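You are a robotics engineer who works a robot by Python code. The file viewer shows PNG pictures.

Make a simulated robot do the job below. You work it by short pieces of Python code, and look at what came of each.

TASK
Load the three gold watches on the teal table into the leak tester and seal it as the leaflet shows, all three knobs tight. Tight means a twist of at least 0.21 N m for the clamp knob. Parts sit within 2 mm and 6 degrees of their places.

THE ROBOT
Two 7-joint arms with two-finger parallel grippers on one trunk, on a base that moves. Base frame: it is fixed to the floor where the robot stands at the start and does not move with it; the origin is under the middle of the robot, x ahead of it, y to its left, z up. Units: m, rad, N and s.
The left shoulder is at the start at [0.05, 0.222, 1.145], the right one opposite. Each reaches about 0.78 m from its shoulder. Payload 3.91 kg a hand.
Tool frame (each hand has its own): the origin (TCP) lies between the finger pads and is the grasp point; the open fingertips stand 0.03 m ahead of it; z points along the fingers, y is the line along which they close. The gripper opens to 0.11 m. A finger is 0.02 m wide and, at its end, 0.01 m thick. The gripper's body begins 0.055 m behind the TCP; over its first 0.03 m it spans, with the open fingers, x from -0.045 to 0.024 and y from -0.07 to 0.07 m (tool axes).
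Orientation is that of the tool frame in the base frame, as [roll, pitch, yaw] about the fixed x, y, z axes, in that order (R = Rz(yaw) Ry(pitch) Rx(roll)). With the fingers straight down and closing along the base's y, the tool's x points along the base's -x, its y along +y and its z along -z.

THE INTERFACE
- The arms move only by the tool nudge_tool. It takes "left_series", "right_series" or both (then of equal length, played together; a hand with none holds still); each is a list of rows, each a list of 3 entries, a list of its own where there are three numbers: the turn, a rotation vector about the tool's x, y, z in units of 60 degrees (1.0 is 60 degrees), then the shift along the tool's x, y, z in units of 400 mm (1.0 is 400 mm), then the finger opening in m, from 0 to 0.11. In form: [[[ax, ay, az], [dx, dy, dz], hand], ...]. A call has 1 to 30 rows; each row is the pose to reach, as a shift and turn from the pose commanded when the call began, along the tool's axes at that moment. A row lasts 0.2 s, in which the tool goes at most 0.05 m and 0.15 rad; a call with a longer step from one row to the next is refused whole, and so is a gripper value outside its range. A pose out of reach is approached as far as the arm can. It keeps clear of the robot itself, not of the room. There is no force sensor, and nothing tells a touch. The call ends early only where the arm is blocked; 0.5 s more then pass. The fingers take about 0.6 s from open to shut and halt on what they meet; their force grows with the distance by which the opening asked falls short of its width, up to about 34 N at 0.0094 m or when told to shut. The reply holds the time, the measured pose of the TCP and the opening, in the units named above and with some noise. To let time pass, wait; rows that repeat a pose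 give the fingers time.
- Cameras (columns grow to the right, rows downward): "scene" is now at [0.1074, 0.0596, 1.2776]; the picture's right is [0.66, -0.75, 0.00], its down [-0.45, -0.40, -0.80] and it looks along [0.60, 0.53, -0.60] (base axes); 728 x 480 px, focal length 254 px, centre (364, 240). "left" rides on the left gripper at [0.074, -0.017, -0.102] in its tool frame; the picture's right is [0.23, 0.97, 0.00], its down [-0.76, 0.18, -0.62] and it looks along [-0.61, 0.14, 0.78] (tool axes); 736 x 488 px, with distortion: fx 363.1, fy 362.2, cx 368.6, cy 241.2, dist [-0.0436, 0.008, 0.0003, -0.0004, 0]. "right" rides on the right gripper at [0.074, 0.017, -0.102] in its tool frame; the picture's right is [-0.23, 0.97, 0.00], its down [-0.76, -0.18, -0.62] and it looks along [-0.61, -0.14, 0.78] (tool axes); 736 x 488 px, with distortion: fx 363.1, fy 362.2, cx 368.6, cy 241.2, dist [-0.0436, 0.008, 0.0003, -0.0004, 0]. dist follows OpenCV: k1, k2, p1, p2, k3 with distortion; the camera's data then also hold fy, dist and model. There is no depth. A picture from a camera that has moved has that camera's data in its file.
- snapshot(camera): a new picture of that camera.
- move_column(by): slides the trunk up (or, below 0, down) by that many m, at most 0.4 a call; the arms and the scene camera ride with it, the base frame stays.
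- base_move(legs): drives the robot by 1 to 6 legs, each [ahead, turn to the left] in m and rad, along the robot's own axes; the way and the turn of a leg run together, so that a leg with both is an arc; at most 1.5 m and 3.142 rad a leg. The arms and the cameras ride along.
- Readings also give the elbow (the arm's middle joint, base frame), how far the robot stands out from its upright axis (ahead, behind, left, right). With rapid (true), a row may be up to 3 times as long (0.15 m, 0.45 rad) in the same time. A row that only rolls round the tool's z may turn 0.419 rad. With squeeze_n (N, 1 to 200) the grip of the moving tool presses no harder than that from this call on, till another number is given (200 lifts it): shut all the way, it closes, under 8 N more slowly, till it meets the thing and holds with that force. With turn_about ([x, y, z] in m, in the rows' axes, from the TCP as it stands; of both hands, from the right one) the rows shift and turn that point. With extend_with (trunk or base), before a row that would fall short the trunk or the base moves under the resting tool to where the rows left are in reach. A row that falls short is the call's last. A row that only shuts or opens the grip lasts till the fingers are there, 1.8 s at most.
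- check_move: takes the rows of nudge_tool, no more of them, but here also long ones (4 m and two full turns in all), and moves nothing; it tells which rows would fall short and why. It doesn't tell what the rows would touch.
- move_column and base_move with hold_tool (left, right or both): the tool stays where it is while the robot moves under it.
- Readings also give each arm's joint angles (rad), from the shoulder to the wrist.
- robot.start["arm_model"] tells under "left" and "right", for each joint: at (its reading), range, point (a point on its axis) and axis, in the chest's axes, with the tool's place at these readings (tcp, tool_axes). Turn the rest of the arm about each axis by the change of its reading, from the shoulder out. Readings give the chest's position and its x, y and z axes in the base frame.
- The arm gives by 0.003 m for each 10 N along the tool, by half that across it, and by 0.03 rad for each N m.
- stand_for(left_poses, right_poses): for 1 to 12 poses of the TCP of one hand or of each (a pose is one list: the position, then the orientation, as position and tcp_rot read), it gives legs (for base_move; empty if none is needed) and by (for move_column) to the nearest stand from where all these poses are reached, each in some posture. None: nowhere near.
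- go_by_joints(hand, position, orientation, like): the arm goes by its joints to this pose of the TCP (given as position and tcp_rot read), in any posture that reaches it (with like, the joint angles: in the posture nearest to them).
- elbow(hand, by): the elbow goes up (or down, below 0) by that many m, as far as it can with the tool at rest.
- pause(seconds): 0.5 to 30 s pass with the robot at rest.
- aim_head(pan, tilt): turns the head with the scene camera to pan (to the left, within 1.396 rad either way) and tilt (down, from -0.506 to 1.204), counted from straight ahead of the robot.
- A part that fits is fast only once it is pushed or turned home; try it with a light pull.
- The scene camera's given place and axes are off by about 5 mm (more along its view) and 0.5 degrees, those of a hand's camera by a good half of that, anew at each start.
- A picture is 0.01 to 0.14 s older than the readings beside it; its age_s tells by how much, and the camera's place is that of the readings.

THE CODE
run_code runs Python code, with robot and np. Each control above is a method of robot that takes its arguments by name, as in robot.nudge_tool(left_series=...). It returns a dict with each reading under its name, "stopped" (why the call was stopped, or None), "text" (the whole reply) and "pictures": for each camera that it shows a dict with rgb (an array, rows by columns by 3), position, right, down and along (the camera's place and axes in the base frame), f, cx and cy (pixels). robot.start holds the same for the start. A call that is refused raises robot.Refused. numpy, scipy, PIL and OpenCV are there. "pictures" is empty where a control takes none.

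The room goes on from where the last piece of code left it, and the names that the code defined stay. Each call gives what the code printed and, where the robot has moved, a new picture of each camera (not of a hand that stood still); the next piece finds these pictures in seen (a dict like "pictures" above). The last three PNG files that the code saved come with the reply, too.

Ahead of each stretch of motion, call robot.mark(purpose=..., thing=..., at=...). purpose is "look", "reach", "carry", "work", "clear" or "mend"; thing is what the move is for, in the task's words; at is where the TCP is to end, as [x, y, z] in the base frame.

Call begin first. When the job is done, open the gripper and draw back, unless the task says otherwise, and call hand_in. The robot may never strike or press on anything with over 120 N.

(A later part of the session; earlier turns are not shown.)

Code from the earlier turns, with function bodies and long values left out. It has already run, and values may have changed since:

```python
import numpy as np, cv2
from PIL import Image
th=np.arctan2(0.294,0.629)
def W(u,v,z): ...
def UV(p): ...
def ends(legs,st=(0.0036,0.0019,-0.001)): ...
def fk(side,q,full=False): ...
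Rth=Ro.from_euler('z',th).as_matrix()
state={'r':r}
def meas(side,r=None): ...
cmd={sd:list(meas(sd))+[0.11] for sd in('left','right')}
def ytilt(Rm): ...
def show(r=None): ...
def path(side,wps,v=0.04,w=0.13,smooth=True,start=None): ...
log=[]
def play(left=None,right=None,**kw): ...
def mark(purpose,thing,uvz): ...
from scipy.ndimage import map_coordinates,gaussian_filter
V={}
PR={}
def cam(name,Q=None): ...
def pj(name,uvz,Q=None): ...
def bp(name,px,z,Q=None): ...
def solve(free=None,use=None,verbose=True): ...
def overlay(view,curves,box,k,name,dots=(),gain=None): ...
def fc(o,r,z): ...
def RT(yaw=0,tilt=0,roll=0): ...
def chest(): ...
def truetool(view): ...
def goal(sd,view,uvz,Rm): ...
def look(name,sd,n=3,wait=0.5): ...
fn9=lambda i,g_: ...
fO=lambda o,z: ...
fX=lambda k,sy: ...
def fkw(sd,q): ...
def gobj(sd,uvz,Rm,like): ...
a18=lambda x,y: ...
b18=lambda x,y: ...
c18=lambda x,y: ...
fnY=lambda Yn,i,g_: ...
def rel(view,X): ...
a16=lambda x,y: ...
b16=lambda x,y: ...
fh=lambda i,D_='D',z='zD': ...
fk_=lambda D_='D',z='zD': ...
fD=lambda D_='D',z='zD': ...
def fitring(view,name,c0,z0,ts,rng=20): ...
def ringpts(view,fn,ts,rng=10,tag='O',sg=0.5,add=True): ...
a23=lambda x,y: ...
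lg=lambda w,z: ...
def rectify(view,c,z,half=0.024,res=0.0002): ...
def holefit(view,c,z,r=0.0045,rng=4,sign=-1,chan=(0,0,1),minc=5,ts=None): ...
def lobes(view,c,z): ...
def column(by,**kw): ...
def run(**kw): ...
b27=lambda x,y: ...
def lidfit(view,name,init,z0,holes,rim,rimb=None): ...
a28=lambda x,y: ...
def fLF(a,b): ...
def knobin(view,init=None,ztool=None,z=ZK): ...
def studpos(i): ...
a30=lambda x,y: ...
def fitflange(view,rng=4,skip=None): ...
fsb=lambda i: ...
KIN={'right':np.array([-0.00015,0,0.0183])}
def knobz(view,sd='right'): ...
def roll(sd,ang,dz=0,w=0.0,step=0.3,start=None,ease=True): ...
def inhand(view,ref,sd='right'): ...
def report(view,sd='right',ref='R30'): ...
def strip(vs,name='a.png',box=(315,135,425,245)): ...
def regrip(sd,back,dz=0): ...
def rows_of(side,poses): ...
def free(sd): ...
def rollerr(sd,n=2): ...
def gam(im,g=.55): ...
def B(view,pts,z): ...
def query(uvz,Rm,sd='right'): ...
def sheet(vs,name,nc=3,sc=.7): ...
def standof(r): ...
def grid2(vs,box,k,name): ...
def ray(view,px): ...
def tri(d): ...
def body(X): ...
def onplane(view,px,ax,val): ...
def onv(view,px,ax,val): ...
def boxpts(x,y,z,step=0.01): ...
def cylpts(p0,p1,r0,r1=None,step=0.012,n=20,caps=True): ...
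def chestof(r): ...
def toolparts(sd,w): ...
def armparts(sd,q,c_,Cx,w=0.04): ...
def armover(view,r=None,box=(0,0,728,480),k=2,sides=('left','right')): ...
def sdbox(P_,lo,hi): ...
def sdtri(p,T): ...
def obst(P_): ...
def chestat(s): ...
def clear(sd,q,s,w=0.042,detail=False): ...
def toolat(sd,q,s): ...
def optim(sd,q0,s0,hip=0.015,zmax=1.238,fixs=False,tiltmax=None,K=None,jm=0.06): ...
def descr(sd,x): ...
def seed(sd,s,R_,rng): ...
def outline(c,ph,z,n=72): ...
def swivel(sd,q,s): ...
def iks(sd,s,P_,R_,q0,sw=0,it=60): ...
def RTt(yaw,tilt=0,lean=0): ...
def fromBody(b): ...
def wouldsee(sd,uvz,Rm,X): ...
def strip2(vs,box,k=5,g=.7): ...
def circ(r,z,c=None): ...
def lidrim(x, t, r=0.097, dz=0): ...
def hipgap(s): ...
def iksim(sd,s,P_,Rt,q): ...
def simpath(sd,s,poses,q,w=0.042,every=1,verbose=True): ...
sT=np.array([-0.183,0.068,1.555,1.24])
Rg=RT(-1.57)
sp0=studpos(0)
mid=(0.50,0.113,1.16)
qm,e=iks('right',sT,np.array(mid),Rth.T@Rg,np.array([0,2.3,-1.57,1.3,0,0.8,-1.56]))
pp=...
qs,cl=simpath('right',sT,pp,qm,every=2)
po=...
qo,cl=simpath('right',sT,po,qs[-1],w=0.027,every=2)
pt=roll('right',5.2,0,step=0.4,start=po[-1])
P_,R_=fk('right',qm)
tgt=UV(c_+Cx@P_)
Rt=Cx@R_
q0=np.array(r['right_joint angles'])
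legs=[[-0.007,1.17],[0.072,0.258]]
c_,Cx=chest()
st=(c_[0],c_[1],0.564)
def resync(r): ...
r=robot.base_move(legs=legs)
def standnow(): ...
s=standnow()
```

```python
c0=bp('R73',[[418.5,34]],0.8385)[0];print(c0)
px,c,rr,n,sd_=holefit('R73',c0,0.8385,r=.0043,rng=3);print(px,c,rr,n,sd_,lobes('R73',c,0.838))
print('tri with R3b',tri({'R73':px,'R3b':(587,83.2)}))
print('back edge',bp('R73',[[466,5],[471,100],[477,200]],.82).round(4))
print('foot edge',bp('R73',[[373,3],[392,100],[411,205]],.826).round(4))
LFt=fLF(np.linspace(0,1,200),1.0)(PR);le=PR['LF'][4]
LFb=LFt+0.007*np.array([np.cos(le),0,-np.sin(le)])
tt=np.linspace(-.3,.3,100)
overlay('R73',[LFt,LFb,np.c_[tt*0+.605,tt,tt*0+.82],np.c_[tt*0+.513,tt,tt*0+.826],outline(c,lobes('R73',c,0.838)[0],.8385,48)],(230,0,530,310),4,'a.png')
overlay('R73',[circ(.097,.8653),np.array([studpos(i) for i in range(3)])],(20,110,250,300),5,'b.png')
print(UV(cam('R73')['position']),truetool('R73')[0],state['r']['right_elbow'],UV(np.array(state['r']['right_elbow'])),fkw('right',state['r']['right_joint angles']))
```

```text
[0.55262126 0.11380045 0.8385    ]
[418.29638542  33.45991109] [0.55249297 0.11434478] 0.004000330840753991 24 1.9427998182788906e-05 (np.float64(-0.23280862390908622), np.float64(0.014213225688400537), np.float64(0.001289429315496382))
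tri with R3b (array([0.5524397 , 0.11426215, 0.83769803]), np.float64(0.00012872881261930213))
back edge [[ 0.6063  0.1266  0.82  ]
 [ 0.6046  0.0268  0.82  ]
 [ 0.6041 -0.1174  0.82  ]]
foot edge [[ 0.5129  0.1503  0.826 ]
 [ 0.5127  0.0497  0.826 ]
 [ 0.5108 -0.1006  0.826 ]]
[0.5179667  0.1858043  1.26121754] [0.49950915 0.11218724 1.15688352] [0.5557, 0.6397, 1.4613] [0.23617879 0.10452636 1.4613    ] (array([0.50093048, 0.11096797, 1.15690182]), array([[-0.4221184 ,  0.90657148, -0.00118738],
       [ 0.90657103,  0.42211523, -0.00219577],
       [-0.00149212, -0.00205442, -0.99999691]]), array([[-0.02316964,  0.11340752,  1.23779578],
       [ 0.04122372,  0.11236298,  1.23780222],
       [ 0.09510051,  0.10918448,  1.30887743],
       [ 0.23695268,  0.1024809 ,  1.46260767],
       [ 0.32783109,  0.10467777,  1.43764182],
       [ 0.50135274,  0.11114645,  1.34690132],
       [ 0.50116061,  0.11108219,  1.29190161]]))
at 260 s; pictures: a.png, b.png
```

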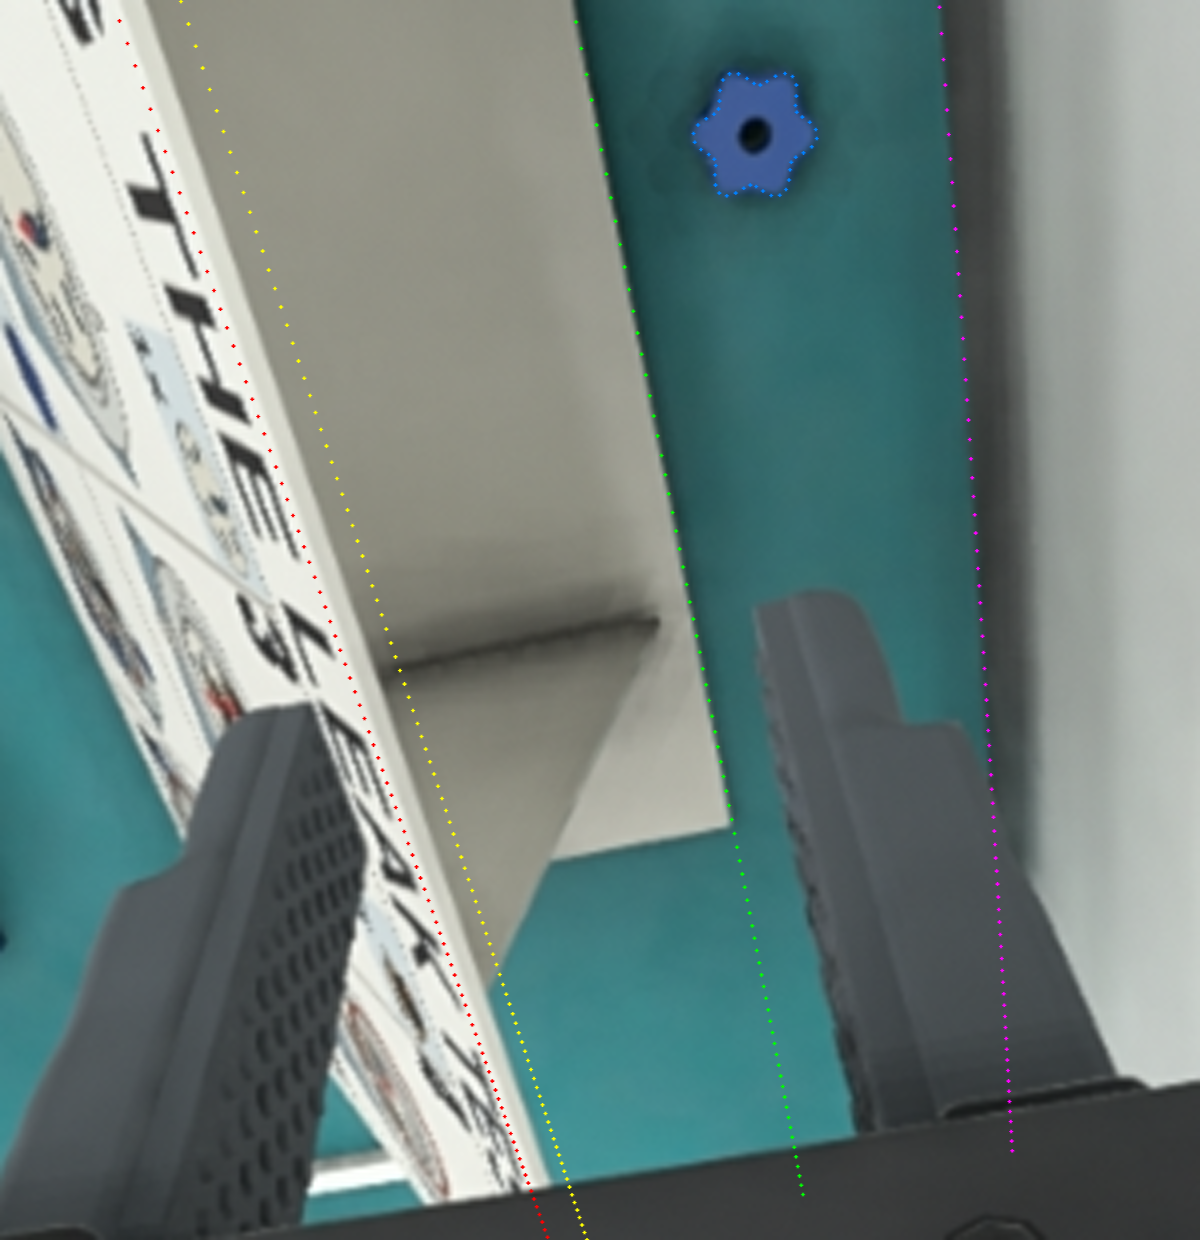

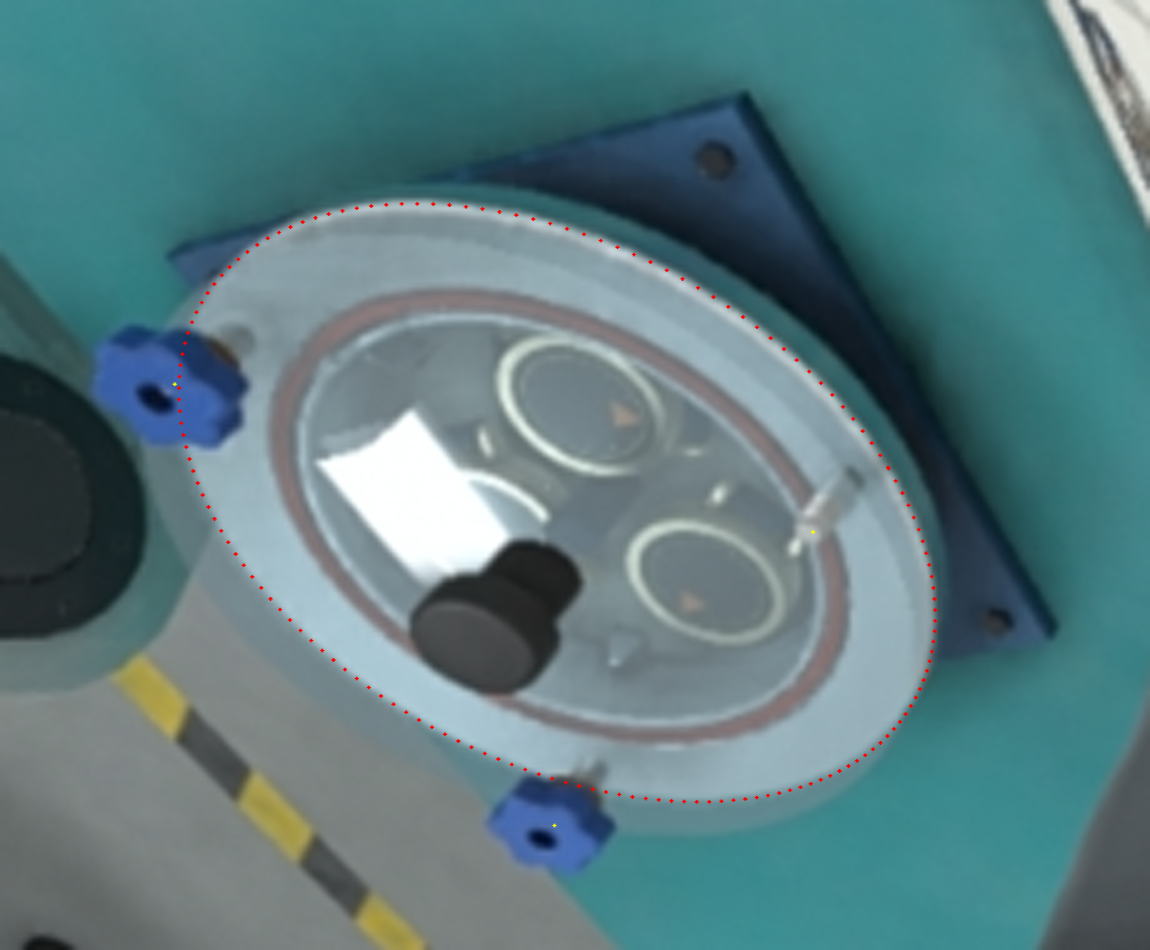

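```python
rows_=[]
for v,vv in(('R73',0.09),('R73',0.0),('R3b',-0.02),('R3b',-0.15),('S71',-0.25),('R2',-0.25),('S3',-0.2),('R4',-0.25)):
    us=np.arange(0.59,0.80,0.0005);im=V[v]['rgb'].astype(float).mean(2)
    pr=np.mean([map_coordinates(im,pj(v,np.c_[us,us*0+vv+d,us*0+.82]).T[::-1],order=1) for d in np.linspace(-.02,.02,9)],0)
    o=UV(cam(v)['position']);print(v,o.round(3),np.round(pr[:130:5]).astype(int).tolist())
```

```text
R73 [0.518 0.186 1.261] [81, 80, 78, 78, 77, 77, 67, 61, 65, 65, 66, 75, 89, 116, 136, 147, 154, 157, 158, 157, 157, 158, 161, 166, 173, 179]
R73 [0.518 0.186 1.261] [82, 81, 79, 79, 77, 76, 64, 55, 57, 62, 68, 80, 92, 112, 132, 142, 148, 151, 152, 153, 154, 157, 160, 165, 172, 177]
R3b [ 0.363 -0.248  1.069] [85, 83, 82, 81, 80, 79, 76, 77, 80, 84, 89, 91, 93, 94, 95, 98, 102, 104, 104, 104, 104, 104, 103, 103, 103, 102]
R3b [ 0.363 -0.248  1.069] [93, 90, 88, 86, 85, 84, 82, 82, 85, 94, 102, 109, 117, 122, 125, 129, 137, 143, 149, 152, 154, 156, 158, 160, 161, 163]
S71 [-0.061  0.005  1.355] [77, 76, 76, 76, 78, 84, 90, 92, 95, 94, 94, 95, 96, 99, 103, 107, 109, 112, 115, 119, 121, 124, 126, 129, 130, 131]
R2 [ 0.076 -0.027  1.084] [92, 90, 88, 87, 87, 87, 88, 91, 95, 98, 101, 104, 107, 109, 111, 114, 116, 118, 122, 125, 128, 132, 135, 137, 138, 139]
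S3 [-0.061  0.005  1.263] [73, 72, 71, 70, 72, 74, 79, 84, 87, 88, 89, 89, 89, 90, 91, 94, 99, 102, 103, 105, 108, 111, 114, 116, 118, 120]
R4 [ 0.378 -0.203  0.954] [60, 61, 62, 62, 63, 63, 63, 64, 65, 66, 68, 70, 72, 75, 77, 80, 82, 85, 88, 89, 89, 89, 90, 90, 89, 87]
at 260 s; pictures: none, as the robot has not moved
```

```python
WALL=0.615;K3=np.array([0.5525,0.1143,0.8385]);s=standnow();Rg=RT(-1.28);wo=0.048
p1=path('right',[((0.535,0.1143,1.14),RT(-1.55),wo),((0.5445,0.1143,1.10),RT(-1.52),wo),((0.5445,0.1143,0.99),RT(-1.42),wo),((0.546,0.1143,0.925),RT(-1.33),wo)],v=0.025)
p2=path('right',[((0.5485,0.1135,0.859),Rg,wo)],v=0.02,start=p1[-1])
qs,cl=simpath('right',s,p1+p2,np.array(state['r']['right_joint angles']),w=wo,every=2)
print(sorted([(round(v,4),k) for k,v in clear('right',qs[-1],s,wo).items()])[:6])
if cl.min()>0.005:
    mark('reach','clamp knob 3 behind the leaflet',(0.5485,0.1135,0.859))
    run(right=p1);look('R74','right',wait=0);show();s=standnow();q=np.array(state['r']['right_joint angles'])
    print(s.round(4),swivel('right',q,s),sorted([(round(v,4),k) for k,v in clear('right',q,s,wo).items()])[:4])
```

```text
[0.511 0.112 1.151] e 0.0 [ 0.03  2.45 -1.54  1.35 -0.06  1.1  -1.54] sw 0.06 f2-board 0.0374 fore-board 0.2485
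[0.54  0.114 1.12 ] e 0.0 [ 0.03  2.31 -1.53  1.21 -0.07  1.1  -1.56] sw 0.07 body-wall 0.0195 fore-board 0.2205
[0.544 0.114 1.074] e 0.0 [ 0.04  2.22 -1.53  1.21 -0.09  1.01 -1.59] sw 0.07 body-wall 0.0139 fore-board 0.179
[0.544 0.114 1.028] e 0.0 [ 0.05  2.13 -1.54  1.21 -0.1   0.91 -1.63] sw 0.08 body-board 0.0116 fore-board 0.1368
[0.545 0.114 0.981] e 0.0 [ 0.07  2.02 -1.55  1.19 -0.11  0.84 -1.67] sw 0.08 body-board 0.0111 fore-board 0.0955
[0.546 0.114 0.934] e 0.0 [ 0.09  1.9  -1.57  1.12 -0.12  0.78 -1.73] sw 0.09 body-wall 0.0102 fore-board 0.0574
[0.546 0.114 0.915] e 0.0002 [ 0.09  1.85 -1.58  1.09 -0.12  0.76 -1.75] sw 0.09 body-wall 0.0096 fore-board 0.0444
[0.548 0.114 0.882] e 0.0 [ 0.1   1.75 -1.6   1.   -0.11  0.75 -1.79] sw 0.08 body-wall 0.008 fore-board 0.0236
[0.548 0.113 0.859] e 0.0001 [ 0.11  1.67 -1.62  0.93 -0.09  0.74 -1.81] sw 0.07 f2-foot 0.003 fore-board 0.0091
[(np.float64(0.003), 'f2-foot'), (np.float64(0.0071), 'body-wall'), (np.float64(0.0091), 'fore-board'), (np.float64(0.0254), 'f1-wall'), (np.float64(0.0299), 'wrist-wall'), (np.float64(0.0326), 'box-wall')]
at 260 s; pictures: none, as the robot has not moved
```

```python
wo=0.044
p1=[(p,R_,wo) for p,R_,g in p1]
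mark('reach','clamp knob 3 behind the leaflet',(0.5485,0.1135,0.859))
run(right=p1);look('R74','right',wait=0);show();s=standnow();q=np.array(state['r']['right_joint angles'])
print(s.round(4),swivel('right',q,s),sorted([(round(v,4),k) for k,v in clear('right',q,s,wo).items()])[:4])
px,c,rr,ph=knobin('R74',init=K3[:2],z=0.8385);print(px,c,rr,ph,rel('R74',[*c,.8385]),truetool('R74')[0])
print(UV(np.array(state['r']['right_elbow'])),fkw('right',q)[2][3],fkw('right',q)[0])
```

```text
left uvz [-0.3298  0.3798  1.0051] yaw,tilt,roll [0.616 0.002 0.002] w 0.0448 err mm [ 0.1 -0.   0.2] rot [-0.001 -0.001  0.001] q [1.77, 0.822, -1.955, 2.316, -1.635, 1.304, -2.604]
right uvz [0.5467 0.1151 0.9248] yaw,tilt,roll [-1.331  0.004  0.003] w 0.0443 err mm [ 0.7  0.8 -0.2] rot [-0.003 -0.003 -0.001] q [0.105, 1.873, -1.58, 1.096, -0.141, 0.777, -1.73]
t 263.4 stopped None chest z 1.2375
[-0.1817  0.0659  1.5549  1.2375] 0.09888921443668633 [(np.float64(0.0076), 'body-wall'), (np.float64(0.0272), 'f1-wall'), (np.float64(0.0304), 'wrist-wall'), (np.float64(0.0347), 'box-wall')]
[377.09211219 133.98028723] [0.55152965 0.11506432] 0.004146177679854824 (np.float64(-0.22772559037411136), np.float64(0.014232582483509193), np.float64(0.0014013574860543814)) [[-2.02  4.93 85.59]] [0.54601387 0.11579656 0.92407236]
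[0.33075106 0.09950892 1.3083    ] [0.3311515  0.10030813 1.30658624] [0.54848072 0.11428692 0.92613256]
at 263 s; pictures: scene, right
```

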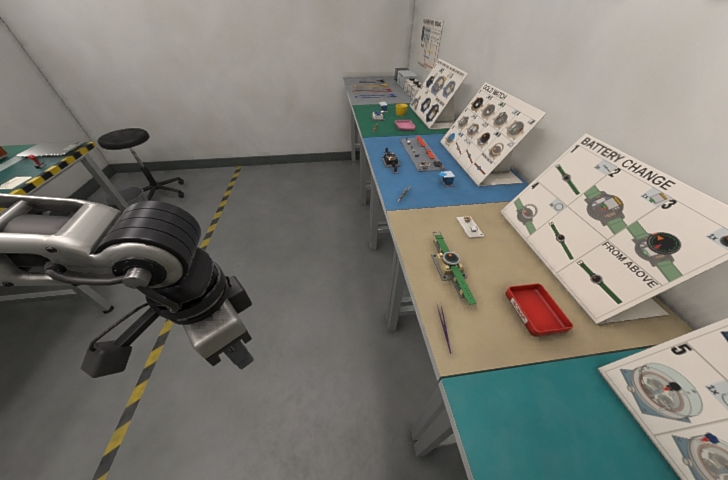

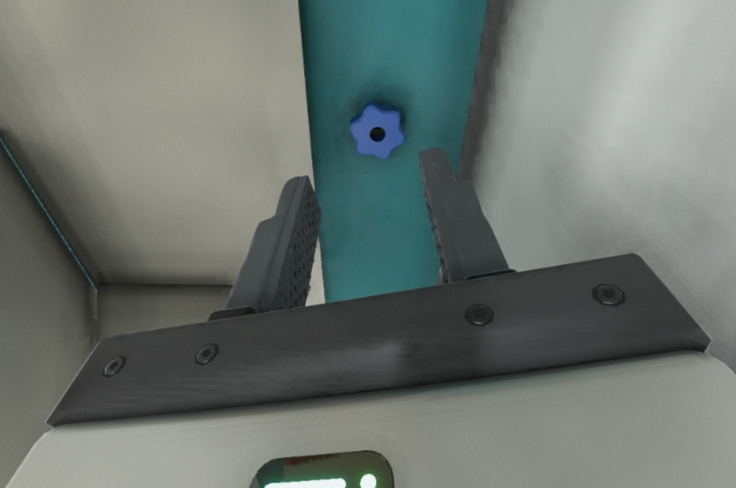

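```python
Rg=RT(-1.275);yt=(Rth.T@Rg)[:,1];want=np.r_[c[:2]-0.003*yt[:2],0.859]
g,Rc=goal('right','R74',want,Rg);print(want,g)
p2=path('right',[(g,Rc,wo)],v=0.016)
run(right=p2);look('R75','right',wait=0);show();s=standnow();q=np.array(state['r']['right_joint angles'])
print(s.round(4),swivel('right',q,s),sorted([(round(v,4),k) for k,v in clear('right',q,s,wo).items()])[:4])
px,c,rr,ph=knobin('R75',init=K3[:2],z=0.8385);print(px,c,rr,ph,rel('R75',[*c,.8385]),truetool('R75')[0])
```

```text
[0.54865994 0.11418981 0.859     ] (np.float64(0.5486460699441267), np.float64(0.1126932577731904), np.float64(0.8599276425350536))
left uvz [-0.3299  0.3798  1.0051] yaw,tilt,roll [0.616 0.002 0.002] w 0.0448 err mm [0.  0.  0.2] rot [-0.001 -0.001  0.001] q [1.77, 0.824, -1.955, 2.316, -1.635, 1.304, -2.604]
right uvz [0.5503 0.1144 0.8602] yaw,tilt,roll [-1.278  0.002 -0.002] w 0.0443 err mm [1.7 1.7 0.3] rot [-0.001 -0.002 -0.003] q [0.124, 1.667, -1.63, 0.909, -0.099, 0.761, -1.815]
t 265.0 stopped None chest z 1.2375
[-0.1817  0.0658  1.5549  1.2375] 0.06917203328606109 [(np.float64(0.0036), 'body-wall'), (np.float64(0.0072), 'f2-foot'), (np.float64(0.0117), 'fore-board'), (np.float64(0.024), 'f1-wall')]
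[373.3431392  194.47320325] [0.55263393 0.11373263] 0.004222024252906392 (np.float64(-0.223197467982271), np.float64(0.014334464495867153), np.float64(0.0013923718339768408)) [[-0.93  2.46 21.69]] [0.55005548 0.11392869 0.86019776]
at 265 s; pictures: scene, right
```

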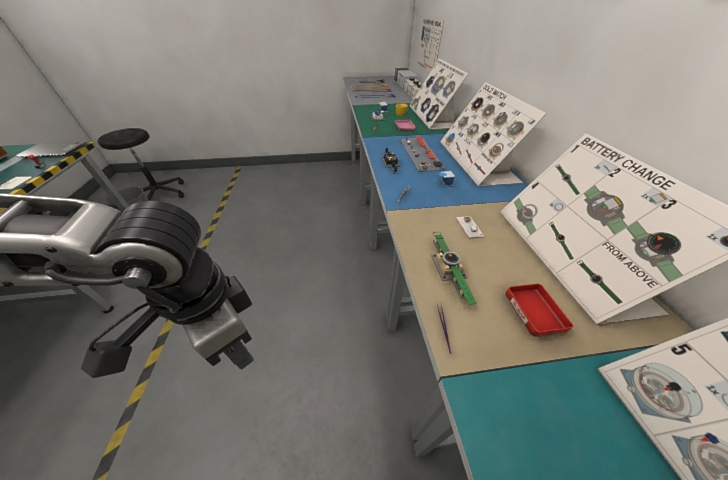

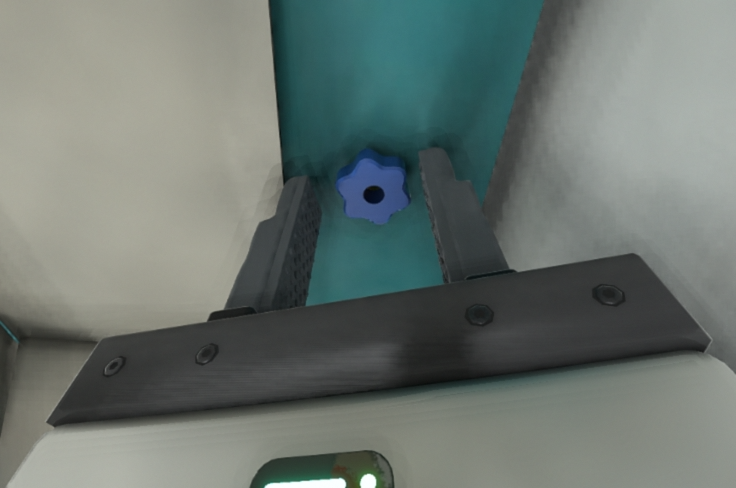

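```python
Rc=cmd['right'][1];p0=cmd['right'][0]+Rc@[-0.0009,-0.0003,0.002]
play(right=[(p0,Rc,0.038),(p0,Rc,0.0)],squeeze_n=14)
look('R76','right',wait=0);show()
px,c,rr,ph=knobin('R76',init=K3[:2],z=0.8385);print(px,c,rr,ph,rel('R76',[*c,.8385]),truetool('R76')[0])
KIN['right']=rel('R76',[*c,.8385])[0]/1e3
s=standnow();q=np.array(state['r']['right_joint angles'])
for yaws in ([-1.57,-1.57,-1.57],[-1.9,-2.3,-2.3],[-1.57,-2.0,-2.6]):
    print(yaws)
    po=path('right',[((0.5445,0.114,0.93),RT(-1.35),0),((0.5445,0.114,1.0),RT(-1.45),0),((0.5445,0.114,1.115),RT(-1.52),0),((0.51,0.114,1.145),RT(-1.55),0),((0.44,0.10,1.145),RT(yaws[0]),0),((0.27,0.01,0.98),RT(yaws[1]),0),((sp0[0],sp0[1],0.937),RT(yaws[2]),0)],v=0.03)
    qo,cl=simpath('right',s,po,q,w=0.027,every=3)
    print(len(po),robot.check_move(right_series=rows_of('right',po[:30]))['text'])
```

```text
left uvz [-0.3301  0.3798  1.005 ] yaw,tilt,roll [0.616 0.005 0.002] w 0.0448 err mm [-0.2 -0.   0.1] rot [ 0.001 -0.003  0.001] q [1.77, 0.822, -1.957, 2.316, -1.635, 1.304, -2.604]
right uvz [0.5508 0.1126 0.859 ] yaw,tilt,roll [-1.278 -0.    -0.004] w 0.0274 err mm [2.2 0.8 1.1] rot [-0.     0.001 -0.003] q [0.124, 1.658, -1.637, 0.899, -0.084, 0.764, -1.826]
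t 266.4 stopped None chest z 1.2375
[367.08397848 195.69766154] [0.54873844 0.114183  ] 0.004203089022276354 (np.float64(-0.2327201281465536), np.float64(0.014366269922146244), np.float64(0.0010663379971060742)) [[ 0.5   0.22 19.31]] [0.54874765 0.11364502 0.85781186]
[-1.57, -1.57, -1.57]
[0.548 0.112 0.876] e 0.0 [ 0.12  1.73 -1.62  0.98 -0.11  0.75 -1.79] sw 0.08 body-wall 0.0077 fore-board 0.02
[0.544 0.114 0.966] e 0.0 [ 0.09  1.98 -1.56  1.17 -0.14  0.82 -1.66] sw 0.1 body-wall 0.0122 fore-board 0.0821
[0.544 0.114 1.055] e 0.0 [ 0.07  2.18 -1.54  1.22 -0.12  0.97 -1.59] sw 0.1 body-wall 0.0136 fore-board 0.1616
[0.522 0.114 1.135] e 0.0 [ 0.05  2.39 -1.52  1.31 -0.1   1.09 -1.54] sw 0.09 f2-board 0.0325 fore-board 0.233
[0.438 0.099 1.143] e 0.0 [ 1.06  2.54 -1.31  1.74 -1.17  1.47 -0.78] sw 1.23 f1-board 0.0296 fore-board 0.2313
[0.378 0.067 1.085] e 0.0236 [ 1.81  2.54 -1.42  1.96 -1.65  1.98 -0.62] sw 1.9 f1-board 0.0357 fore-board 0.1681
[0.318 0.035 1.026] e 0.0001 [-0.16  2.54 -1.84  2.25  0.76  0.45 -2.53] sw -0.31 f1-board 0.0663 fore-board 0.2049
[0.258 0.004 0.967] e 0.0 [ 0.35  2.47 -2.14  2.38  0.81  0.04 -2.83] sw -0.03 f2-tester 0.0217 fore-board 0.2034
[ 0.231 -0.008  0.937] e 0.0 [ 0.65  2.51 -2.34  2.39  0.73 -0.16 -2.91] sw 0.12 f2-tester -0.008 fore-board 0.209
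24 every row is in reach
[-1.9, -2.3, -2.3]
[0.548 0.112 0.875] e 0.0 [ 0.12  1.72 -1.62  0.98 -0.11  0.75 -1.8 ] sw 0.07 body-wall 0.0077 fore-board 0.0196
[0.544 0.114 0.962] e 0.0 [ 0.09  1.98 -1.56  1.17 -0.14  0.81 -1.66] sw 0.1 body-wall 0.0122 fore-board 0.0795
[0.544 0.114 1.05 ] e 0.0 [ 0.07  2.17 -1.54  1.22 -0.12  0.96 -1.59] sw 0.1 body-wall 0.0136 fore-board 0.1565
[0.528 0.114 1.129] e 0.0 [ 0.05  2.36 -1.52  1.28 -0.1   1.09 -1.54] sw 0.09 body-wall 0.0312 fore-board 0.2281
[0.455 0.103 1.145] e 0.0 [ 0.81  2.54 -1.35  1.66 -0.97  1.3  -0.66] sw 0.95 f1-board 0.0303 fore-board 0.2369
[0.393 0.075 1.1  ] e 0.0081 [ 1.82  2.54 -1.38  1.94 -1.64  1.98 -0.21] sw 1.94 f1-board 0.0334 fore-board 0.1741
[0.335 0.044 1.043] e 0.0002 [-0.39  2.54 -1.79  2.2   0.93  0.65 -2.03] sw -0.5 f1-board 0.0584 fore-board 0.2004
[0.276 0.013 0.986] e 0.0 [-0.02  2.42 -1.97  2.35  1.2   0.31 -2.37] sw -0.29 f2-tester 0.0411 fore-board 0.1993
[ 0.231 -0.008  0.937] e 0.0002 [ 0.68  2.54 -2.34  2.39  0.87 -0.19 -2.34] sw 0.16 f1-tester -0.008 fore-board 0.2114
25 every row is in reach
[-1.57, -2.0, -2.6]
[0.548 0.112 0.876] e 0.0 [ 0.12  1.73 -1.62  0.98 -0.11  0.75 -1.8 ] sw 0.07 body-wall 0.0077 fore-board 0.0198
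[0.544 0.114 0.964] e 0.0 [ 0.09  1.98 -1.56  1.17 -0.14  0.81 -1.66] sw 0.1 body-wall 0.0122 fore-board 0.0807
[0.544 0.114 1.052] e 0.0 [ 0.07  2.18 -1.54  1.22 -0.12  0.96 -1.59] sw 0.1 body-wall 0.0136 fore-board 0.1589
[0.525 0.114 1.132] e 0.0 [ 0.05  2.38 -1.52  1.29 -0.1   1.09 -1.54] sw 0.09 f2-board 0.033 fore-board 0.2304
[0.443 0.101 1.145] e 0.0001 [ 0.99  2.54 -1.31  1.71 -1.12  1.42 -0.81] sw 1.16 f1-board 0.0305 fore-board 0.234
[0.383 0.07  1.089] e 0.0188 [ 1.82  2.54 -1.41  1.95 -1.65  1.98 -0.49] sw 1.91 f1-board 0.0344 fore-board 0.17
[0.323 0.038 1.032] e 0.0002 [-0.23  2.54 -1.82  2.23  0.82  0.51 -2.26] sw -0.37 f1-board 0.0624 fore-board 0.2037
[0.268 0.009 0.977] e 0.0 [ 0.2   2.46 -2.06  2.37  1.    0.14 -2.5 ] sw -0.13 f2-tester 0.0323 fore-board 0.2038
[ 0.243 -0.003  0.95 ] e 0.0 [ 0.59  2.53 -2.26  2.39  1.12 -0.14 -2.41] sw 0.14 f1-tester 0.0048 fore-board 0.2117
[ 0.231 -0.008  0.937] e 0.0001 [ 0.68  2.54 -2.34  2.39  0.87 -0.19 -2.03] sw 0.16 f1-tester -0.008 fore-board 0.2114
27 every row is in reach
at 266 s; pictures: scene, right
```

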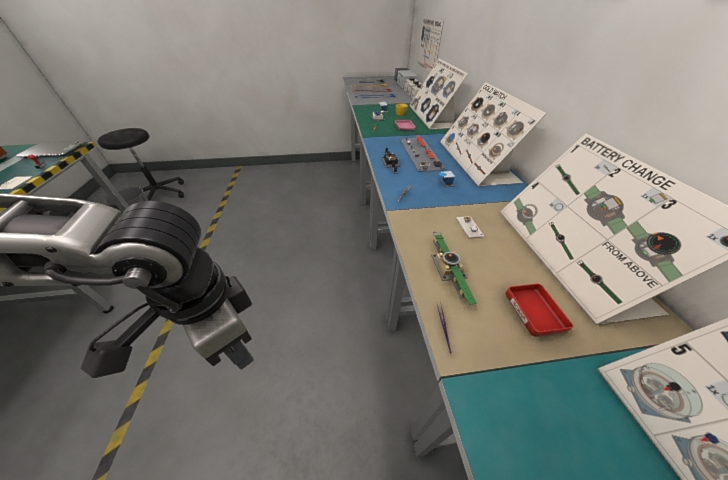

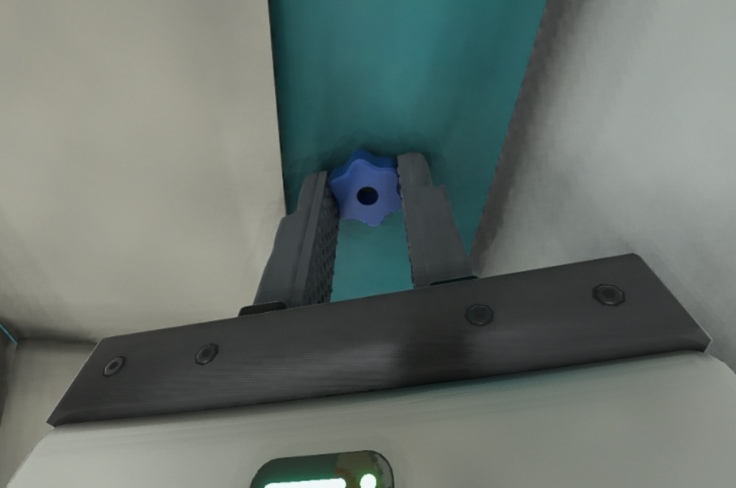

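```python
def RL(yaw,lean): return Rth@RTt(yaw,0,lean)
for yend in(-1.2,-1.5):
    po=path('right',[((0.5445,0.114,0.93),RT(-1.35),0),((0.5445,0.114,1.0),RT(-1.45),0),((0.5445,0.114,1.105),RT(-1.52),0),((0.50,0.114,1.14),RL(-1.55,.2),0),((0.43,0.11,1.138),RL(-1.55,.45),0),((0.36,0.08,1.07),RL(-1.5,.42),0),((0.25,0.003,0.965),RL(yend,.08),0),((sp0[0],sp0[1],0.936),RT(yend),0)],v=0.03)
    qo,cl=simpath('right',s,po,q,w=0.027,every=2);print('max joint step',np.abs(np.diff(qo,axis=0)).max(0).round(2))
    print(len(po),robot.check_move(right_series=rows_of('right',po[:30]))['text'])
pt=roll('right',5.2,0,step=0.4,start=po[-1]);qt,cl=simpath('right',s,pt,qo[-1],w=.027,every=3)
```

```text
[0.548 0.112 0.876] e 0.0 [ 0.12  1.73 -1.62  0.98 -0.11  0.75 -1.79] sw 0.08 body-wall 0.0077 fore-board 0.0199
[0.544 0.114 0.935] e 0.0 [ 0.11  1.91 -1.58  1.13 -0.14  0.78 -1.7 ] sw 0.1 body-wall 0.0117 fore-board 0.0571
[0.544 0.114 0.994] e 0.0 [ 0.08  2.05 -1.55  1.2  -0.13  0.86 -1.62] sw 0.1 body-board 0.0116 fore-board 0.1069
[0.544 0.114 1.054] e 0.0 [ 0.07  2.18 -1.54  1.22 -0.12  0.97 -1.59] sw 0.1 body-wall 0.0137 fore-board 0.1602
[0.538 0.114 1.11 ] e 0.0 [ 0.06  2.28 -1.52  1.2  -0.1   1.12 -1.56] sw 0.09 body-wall 0.018 fore-board 0.2112
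[0.489 0.113 1.14 ] e 0.0 [ 0.05  2.35 -1.52  1.23 -0.08  1.36 -1.54] sw 0.09 f2-board 0.029 fore-board 0.2329
[0.43  0.11  1.138] e 0.0 [ 0.06  2.4  -1.54  1.38 -0.07  1.47 -1.54] sw 0.09 f1-board 0.0351 fore-board 0.2184
[0.389 0.093 1.098] e 0.0 [ 0.1   2.45 -1.6   1.64 -0.1   1.25 -1.59] sw 0.09 body-board 0.0407 fore-board 0.1898
[0.349 0.072 1.06 ] e 0.0 [ 0.15  2.49 -1.68  1.86 -0.14  1.01 -1.66] sw 0.08 body-board 0.0426 fore-board 0.1779
[0.311 0.046 1.023] e 0.0 [ 0.21  2.52 -1.8   2.09 -0.22  0.68 -1.78] sw 0.08 body-board 0.0634 fore-board 0.1817
[0.273 0.019 0.987] e 0.0 [ 0.31  2.51 -1.99  2.27 -0.33  0.33 -1.91] sw 0.05 f2-tester 0.0442 fore-board 0.1914
[ 0.238 -0.005  0.946] e 0.0001 [ 0.45  2.42 -2.25  2.38 -0.43 -0.05 -2.03] sw -0.04 f1-tester 0.0002 fore-board 0.2108
[ 0.231 -0.008  0.936] e 0.0 [ 0.5   2.39 -2.32  2.39 -0.44 -0.13 -2.04] sw -0.06 f1-tester -0.009 fore-board 0.2135
max joint step [0.08 0.09 0.14 0.13 0.06 0.2  0.07]
24 every row is in reach
[0.548 0.112 0.876] e 0.0 [ 0.12  1.73 -1.62  0.98 -0.11  0.75 -1.79] sw 0.08 body-wall 0.0077 fore-board 0.0199
[0.544 0.114 0.935] e 0.0 [ 0.11  1.91 -1.58  1.13 -0.14  0.78 -1.7 ] sw 0.1 body-wall 0.0117 fore-board 0.0571
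[0.544 0.114 0.994] e 0.0 [ 0.08  2.05 -1.55  1.2  -0.13  0.86 -1.62] sw 0.1 body-board 0.0116 fore-board 0.1069
[0.544 0.114 1.054] e 0.0 [ 0.07  2.18 -1.54  1.22 -0.12  0.97 -1.59] sw 0.1 body-wall 0.0137 fore-board 0.1602
[0.538 0.114 1.11 ] e 0.0 [ 0.06  2.28 -1.52  1.2  -0.1   1.12 -1.56] sw 0.09 body-wall 0.018 fore-board 0.2112
[0.489 0.113 1.14 ] e 0.0 [ 0.05  2.35 -1.52  1.23 -0.08  1.36 -1.54] sw 0.09 f2-board 0.029 fore-board 0.2329
[0.43  0.11  1.138] e 0.0 [ 0.06  2.4  -1.54  1.38 -0.07  1.47 -1.54] sw 0.09 f1-board 0.0351 fore-board 0.2184
[0.389 0.093 1.098] e 0.0 [ 0.1   2.45 -1.6   1.64 -0.1   1.25 -1.59] sw 0.09 body-board 0.0407 fore-board 0.1898
[0.349 0.072 1.06 ] e 0.0 [ 0.14  2.49 -1.68  1.86 -0.13  1.01 -1.64] sw 0.08 body-board 0.0431 fore-board 0.1781
[0.311 0.046 1.023] e 0.0 [ 0.19  2.52 -1.81  2.09 -0.17  0.68 -1.7 ] sw 0.05 body-board 0.0655 fore-board 0.1808
[0.273 0.019 0.987] e 0.0 [ 0.28  2.5  -1.99  2.27 -0.22  0.33 -1.78] sw 0.02 f2-tester 0.0442 fore-board 0.1889
[ 0.238 -0.005  0.946] e 0.0001 [ 0.46  2.43 -2.25  2.38 -0.28 -0.05 -1.87] sw -0.03 f1-tester 0.0002 fore-board 0.2078
[ 0.231 -0.008  0.936] e 0.0 [ 0.52  2.41 -2.32  2.39 -0.3  -0.13 -1.89] sw -0.04 f2-tester -0.009 fore-board 0.2108
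max joint step [0.11 0.09 0.14 0.13 0.04 0.2  0.05]
24 every row is in reach
[ 0.231 -0.008  0.936] e 0.0 [ 0.53  2.42 -2.32  2.39 -0.19 -0.12 -1.77] sw -0.03 f2-tester -0.009 fore-board 0.2089
[ 0.231 -0.008  0.936] e 0.0 [ 0.6   2.47 -2.34  2.39  0.4  -0.13 -1.21] sw 0.06 f1-tester -0.009 fore-board 0.2055
[ 0.231 -0.008  0.936] e 0.0001 [ 0.69  2.54 -2.35  2.39  0.87 -0.19 -0.54] sw 0.16 f2-tester -0.009 fore-board 0.2109
[ 0.231 -0.008  0.936] e 0.0001 [ 0.69  2.54 -2.35  2.39  0.87 -0.19  0.64] sw 0.16 f2-tester -0.009 fore-board 0.2108
[ 0.231 -0.008  0.936] e 0.0001 [ 0.69  2.54 -2.35  2.39  0.87 -0.19  1.82] sw 0.16 f1-tester -0.009 fore-board 0.2108
[ 0.231 -0.008  0.936] e 0.0001 [ 0.69  2.54 -2.35  2.39  0.87 -0.19  2.06] sw 0.16 f1-tester -0.009 fore-board 0.2108
at 266 s; pictures: scene
```

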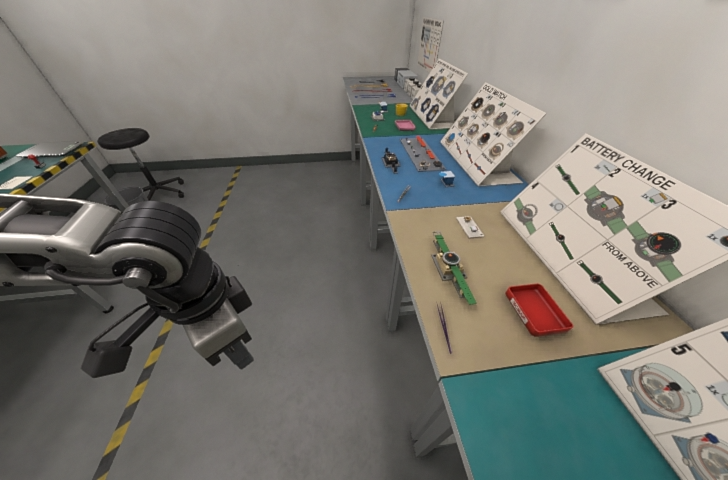

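```python
yend=-1.1;sp=sp0
po=path('right',[((0.5445,0.114,0.93),RT(-1.35),0),((0.544,0.114,1.0),RT(-1.45),0),((0.544,0.114,1.108),RT(-1.52),0),((0.50,0.114,1.143),RL(-1.55,.2),0),((0.43,0.11,1.14),RL(-1.55,.45),0),((0.36,0.08,1.07),RL(-1.5,.42),0),((0.25,0.003,0.968),RL(-1.15,.08),0),((sp0[0]-0.001,sp0[1],0.937),RT(yend),0)],v=0.03)
mark('carry','clamp knob 3 to the far stud',(sp0[0],sp0[1],0.937))
run(right=po,squeeze_n=14);look('R77','right');show()
print(fitflange('R77'));print('before',truetool('R77')[0].round(4));solve(free=['n_R77'],verbose=False);p,Rv=truetool('R77');print('after',p.round(4),np.round(ytilt(Rv),4),PR['n_R77'].round(4))
zt=p[2]-KIN['right'][2];px,c,rr,ph=knobin('R77',z=zt);print('knob in tool',rel('R77',[*c,zt]),'stud',rel('R77',sp),'knob-stud mm',((c[:2]-sp[:2])*1e3).round(2))
ts=np.arange(0,6.28,.08)
overlay('R77',[fc('T','rfl','zfl')(PR,ts),np.array([[sp[0]+.004*np.cos(t),sp[1]+.004*np.sin(t),z] for t in ts[::6] for z in(0.8653,0.891)])],(0,0,560,330),3,'a.png')
```

```text
left uvz [-0.3299  0.3798  1.0051] yaw,tilt,roll [0.618 0.004 0.002] w 0.0448 err mm [0.  0.  0.2] rot [ 0.    -0.002  0.003] q [1.768, 0.822, -1.958, 2.316, -1.639, 1.302, -2.604]
right uvz [ 0.2314 -0.0077  0.9372] yaw,tilt,roll [-1.105e+00  2.000e-03  1.000e-03] w 0.0274 err mm [1.  0.5 0.2] rot [-0.002 -0.001 -0.005] q [0.485, 2.386, -2.307, 2.391, -0.464, -0.136, -2.105]
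t 272.2 stopped None chest z 1.2385
21
before [ 0.2306 -0.0083  0.9374]
after [ 0.2315 -0.0078  0.9369] [-1.1041e+00  1.6000e-03 -4.0000e-04] [ 0.0008 -0.0005  0.0002  0.0006  0.0013  0.0008]
knob in tool [[ 0.5   0.22 19.31]] stud [[-0.28 -0.26 46.  ]] knob-stud mm [0.07 0.95]
at 272 s; pictures: scene, right, a.png
```

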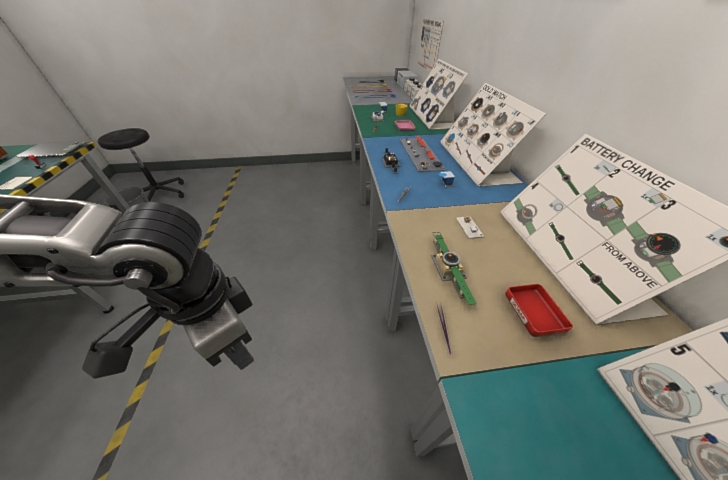

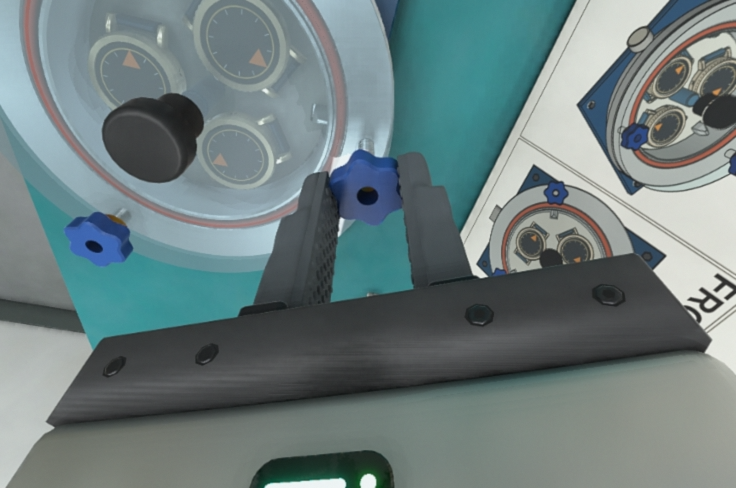

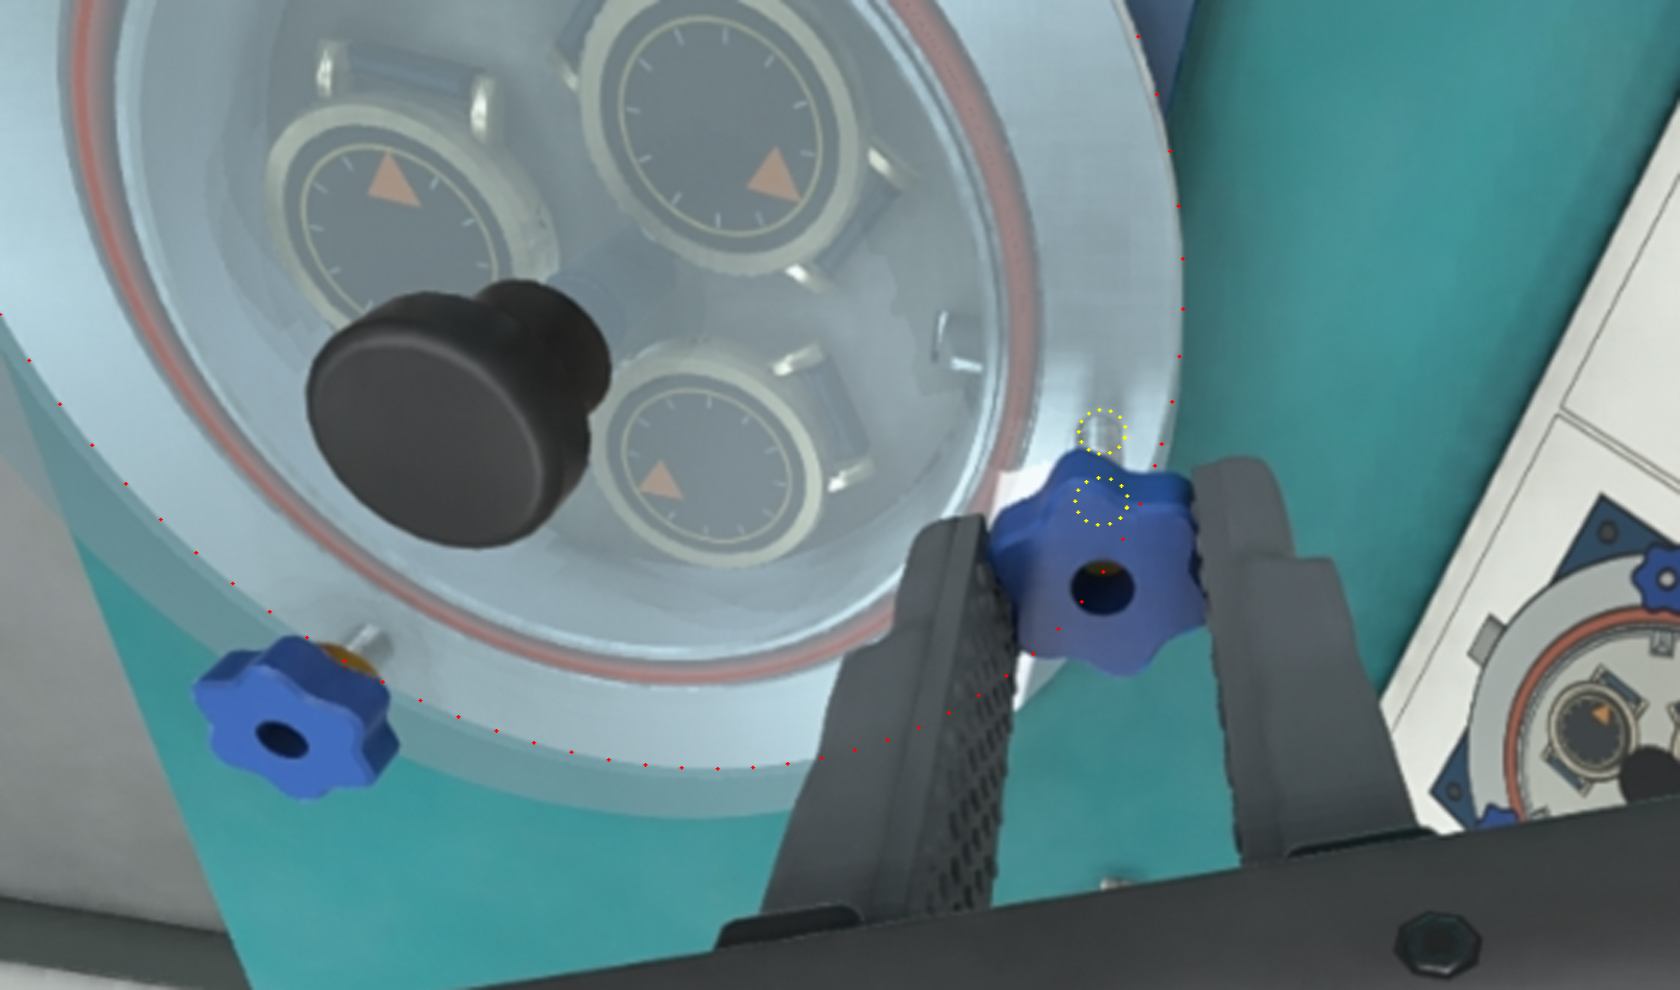

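```python
pc=UV(cmd['right'][0])+[-0.00007,-0.0008,0];Rc=cmd['right'][1]
mark('carry','clamp knob 3 onto the far stud',pc-[0,0,0.0165])
run(right=[(W(*(pc-[0,0,dz])),Rc,0.0) for dz in(0.004,0.009,0.013,0.0165)],squeeze_n=14)
look('R78','right',wait=0);report('R78','right','R77');show()
Image.fromarray(strip2(['R31','R77','R78'],(322,135,412,240))).save('a.png')
print(robot.check_move(right_series=rows_of('right',roll('right',np.radians(300),-0.001,step=0.36)))['text'])
```

```text
R78 tcp z 0.9237 read z 0.924 cmd z 0.9205 gap mm 5.5 knob in tool [ 0.55  0.23 19.31] stud [-0.84  0.57 32.74] lag -0.011 roll err 0.0048 0.0039 w 0.0274 q7 -2.096 yaw -1.104
left uvz [-0.3312  0.379   1.006 ] yaw,tilt,roll [ 0.618  0.004 -0.001] w 0.0448 err mm [-1.3 -0.8  1.1] rot [-0.001 -0.003  0.003] q [1.766, 0.822, -1.958, 2.316, -1.641, 1.3, -2.604]
right uvz [ 0.2313 -0.0089  0.924 ] yaw,tilt,roll [-1.105  0.002 -0.002] w 0.0274 err mm [0.9 0.2 3.5] rot [-0.003  0.001 -0.005] q [0.524, 2.328, -2.342, 2.363, -0.464, -0.171, -2.096]
t 273.2 stopped None chest z 1.2376
every row is in reach
at 273 s; pictures: scene, right, a.png
```

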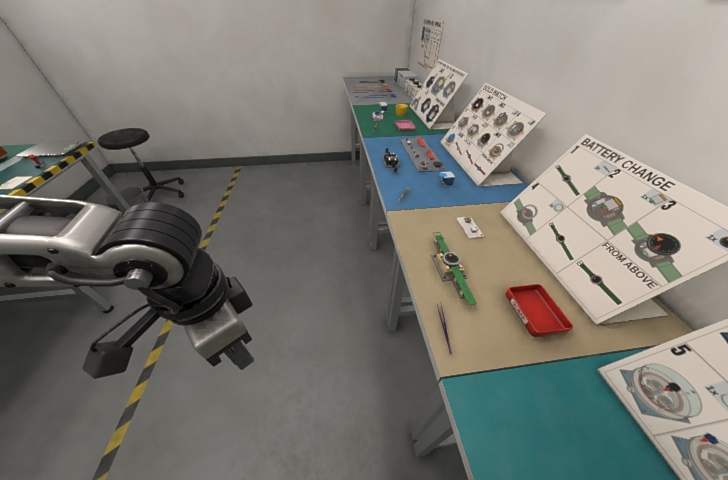

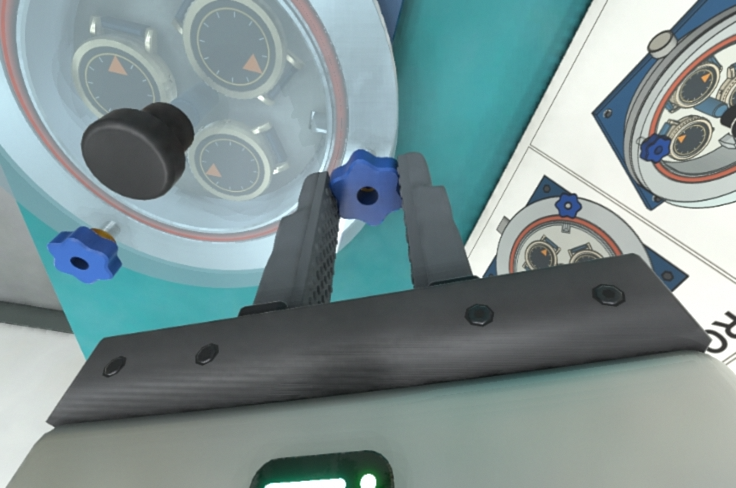

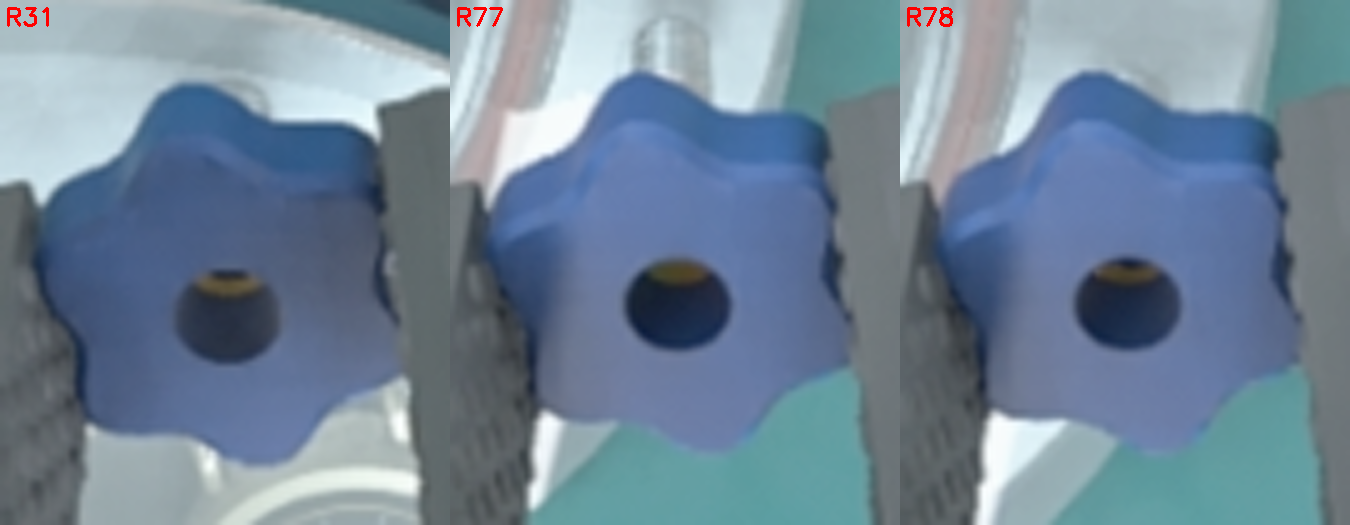

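```python
mark('work','clamp knob 3: screw on clockwise',UV(cmd['right'][0])-[0,0,0.004])
run(right=roll('right',np.radians(300),-0.0002,step=0.33),squeeze_n=14);turn3=np.radians(300)
look('R79','right',wait=0);report('R79','right','R77');show()
Image.fromarray(strip2(['R35','R78','R79'],(322,135,412,240))).save('a.png')
```

```text
R79 tcp z 0.9224 read z 0.9225 cmd z 0.9203 gap mm 4.19 knob in tool [ 0.46  0.16 19.31] stud [-4.200e-01 -2.000e-02  3.144e+01] lag 0.036 roll err -0.0002 -0.001 w 0.0274 q7 1.756 yaw -0.052
left uvz [-0.3317  0.3801  1.0069] yaw,tilt,roll [0.614 0.003 0.001] w 0.0448 err mm [-1.8  0.3  2. ] rot [-0.001 -0.002 -0.001] q [1.77, 0.824, -1.957, 2.316, -1.635, 1.304, -2.604]
right uvz [ 0.2304 -0.0092  0.9225] yaw,tilt,roll [-0.053 -0.001 -0.004] w 0.0274 err mm [ 0.  -0.2  2.2] rot [-0.004  0.001  0.   ] q [0.757, 2.506, -2.386, 2.365, 0.799, -0.227, 1.756]
t 277.1 stopped None chest z 1.2373
at 277 s; pictures: scene, right, a.png
```

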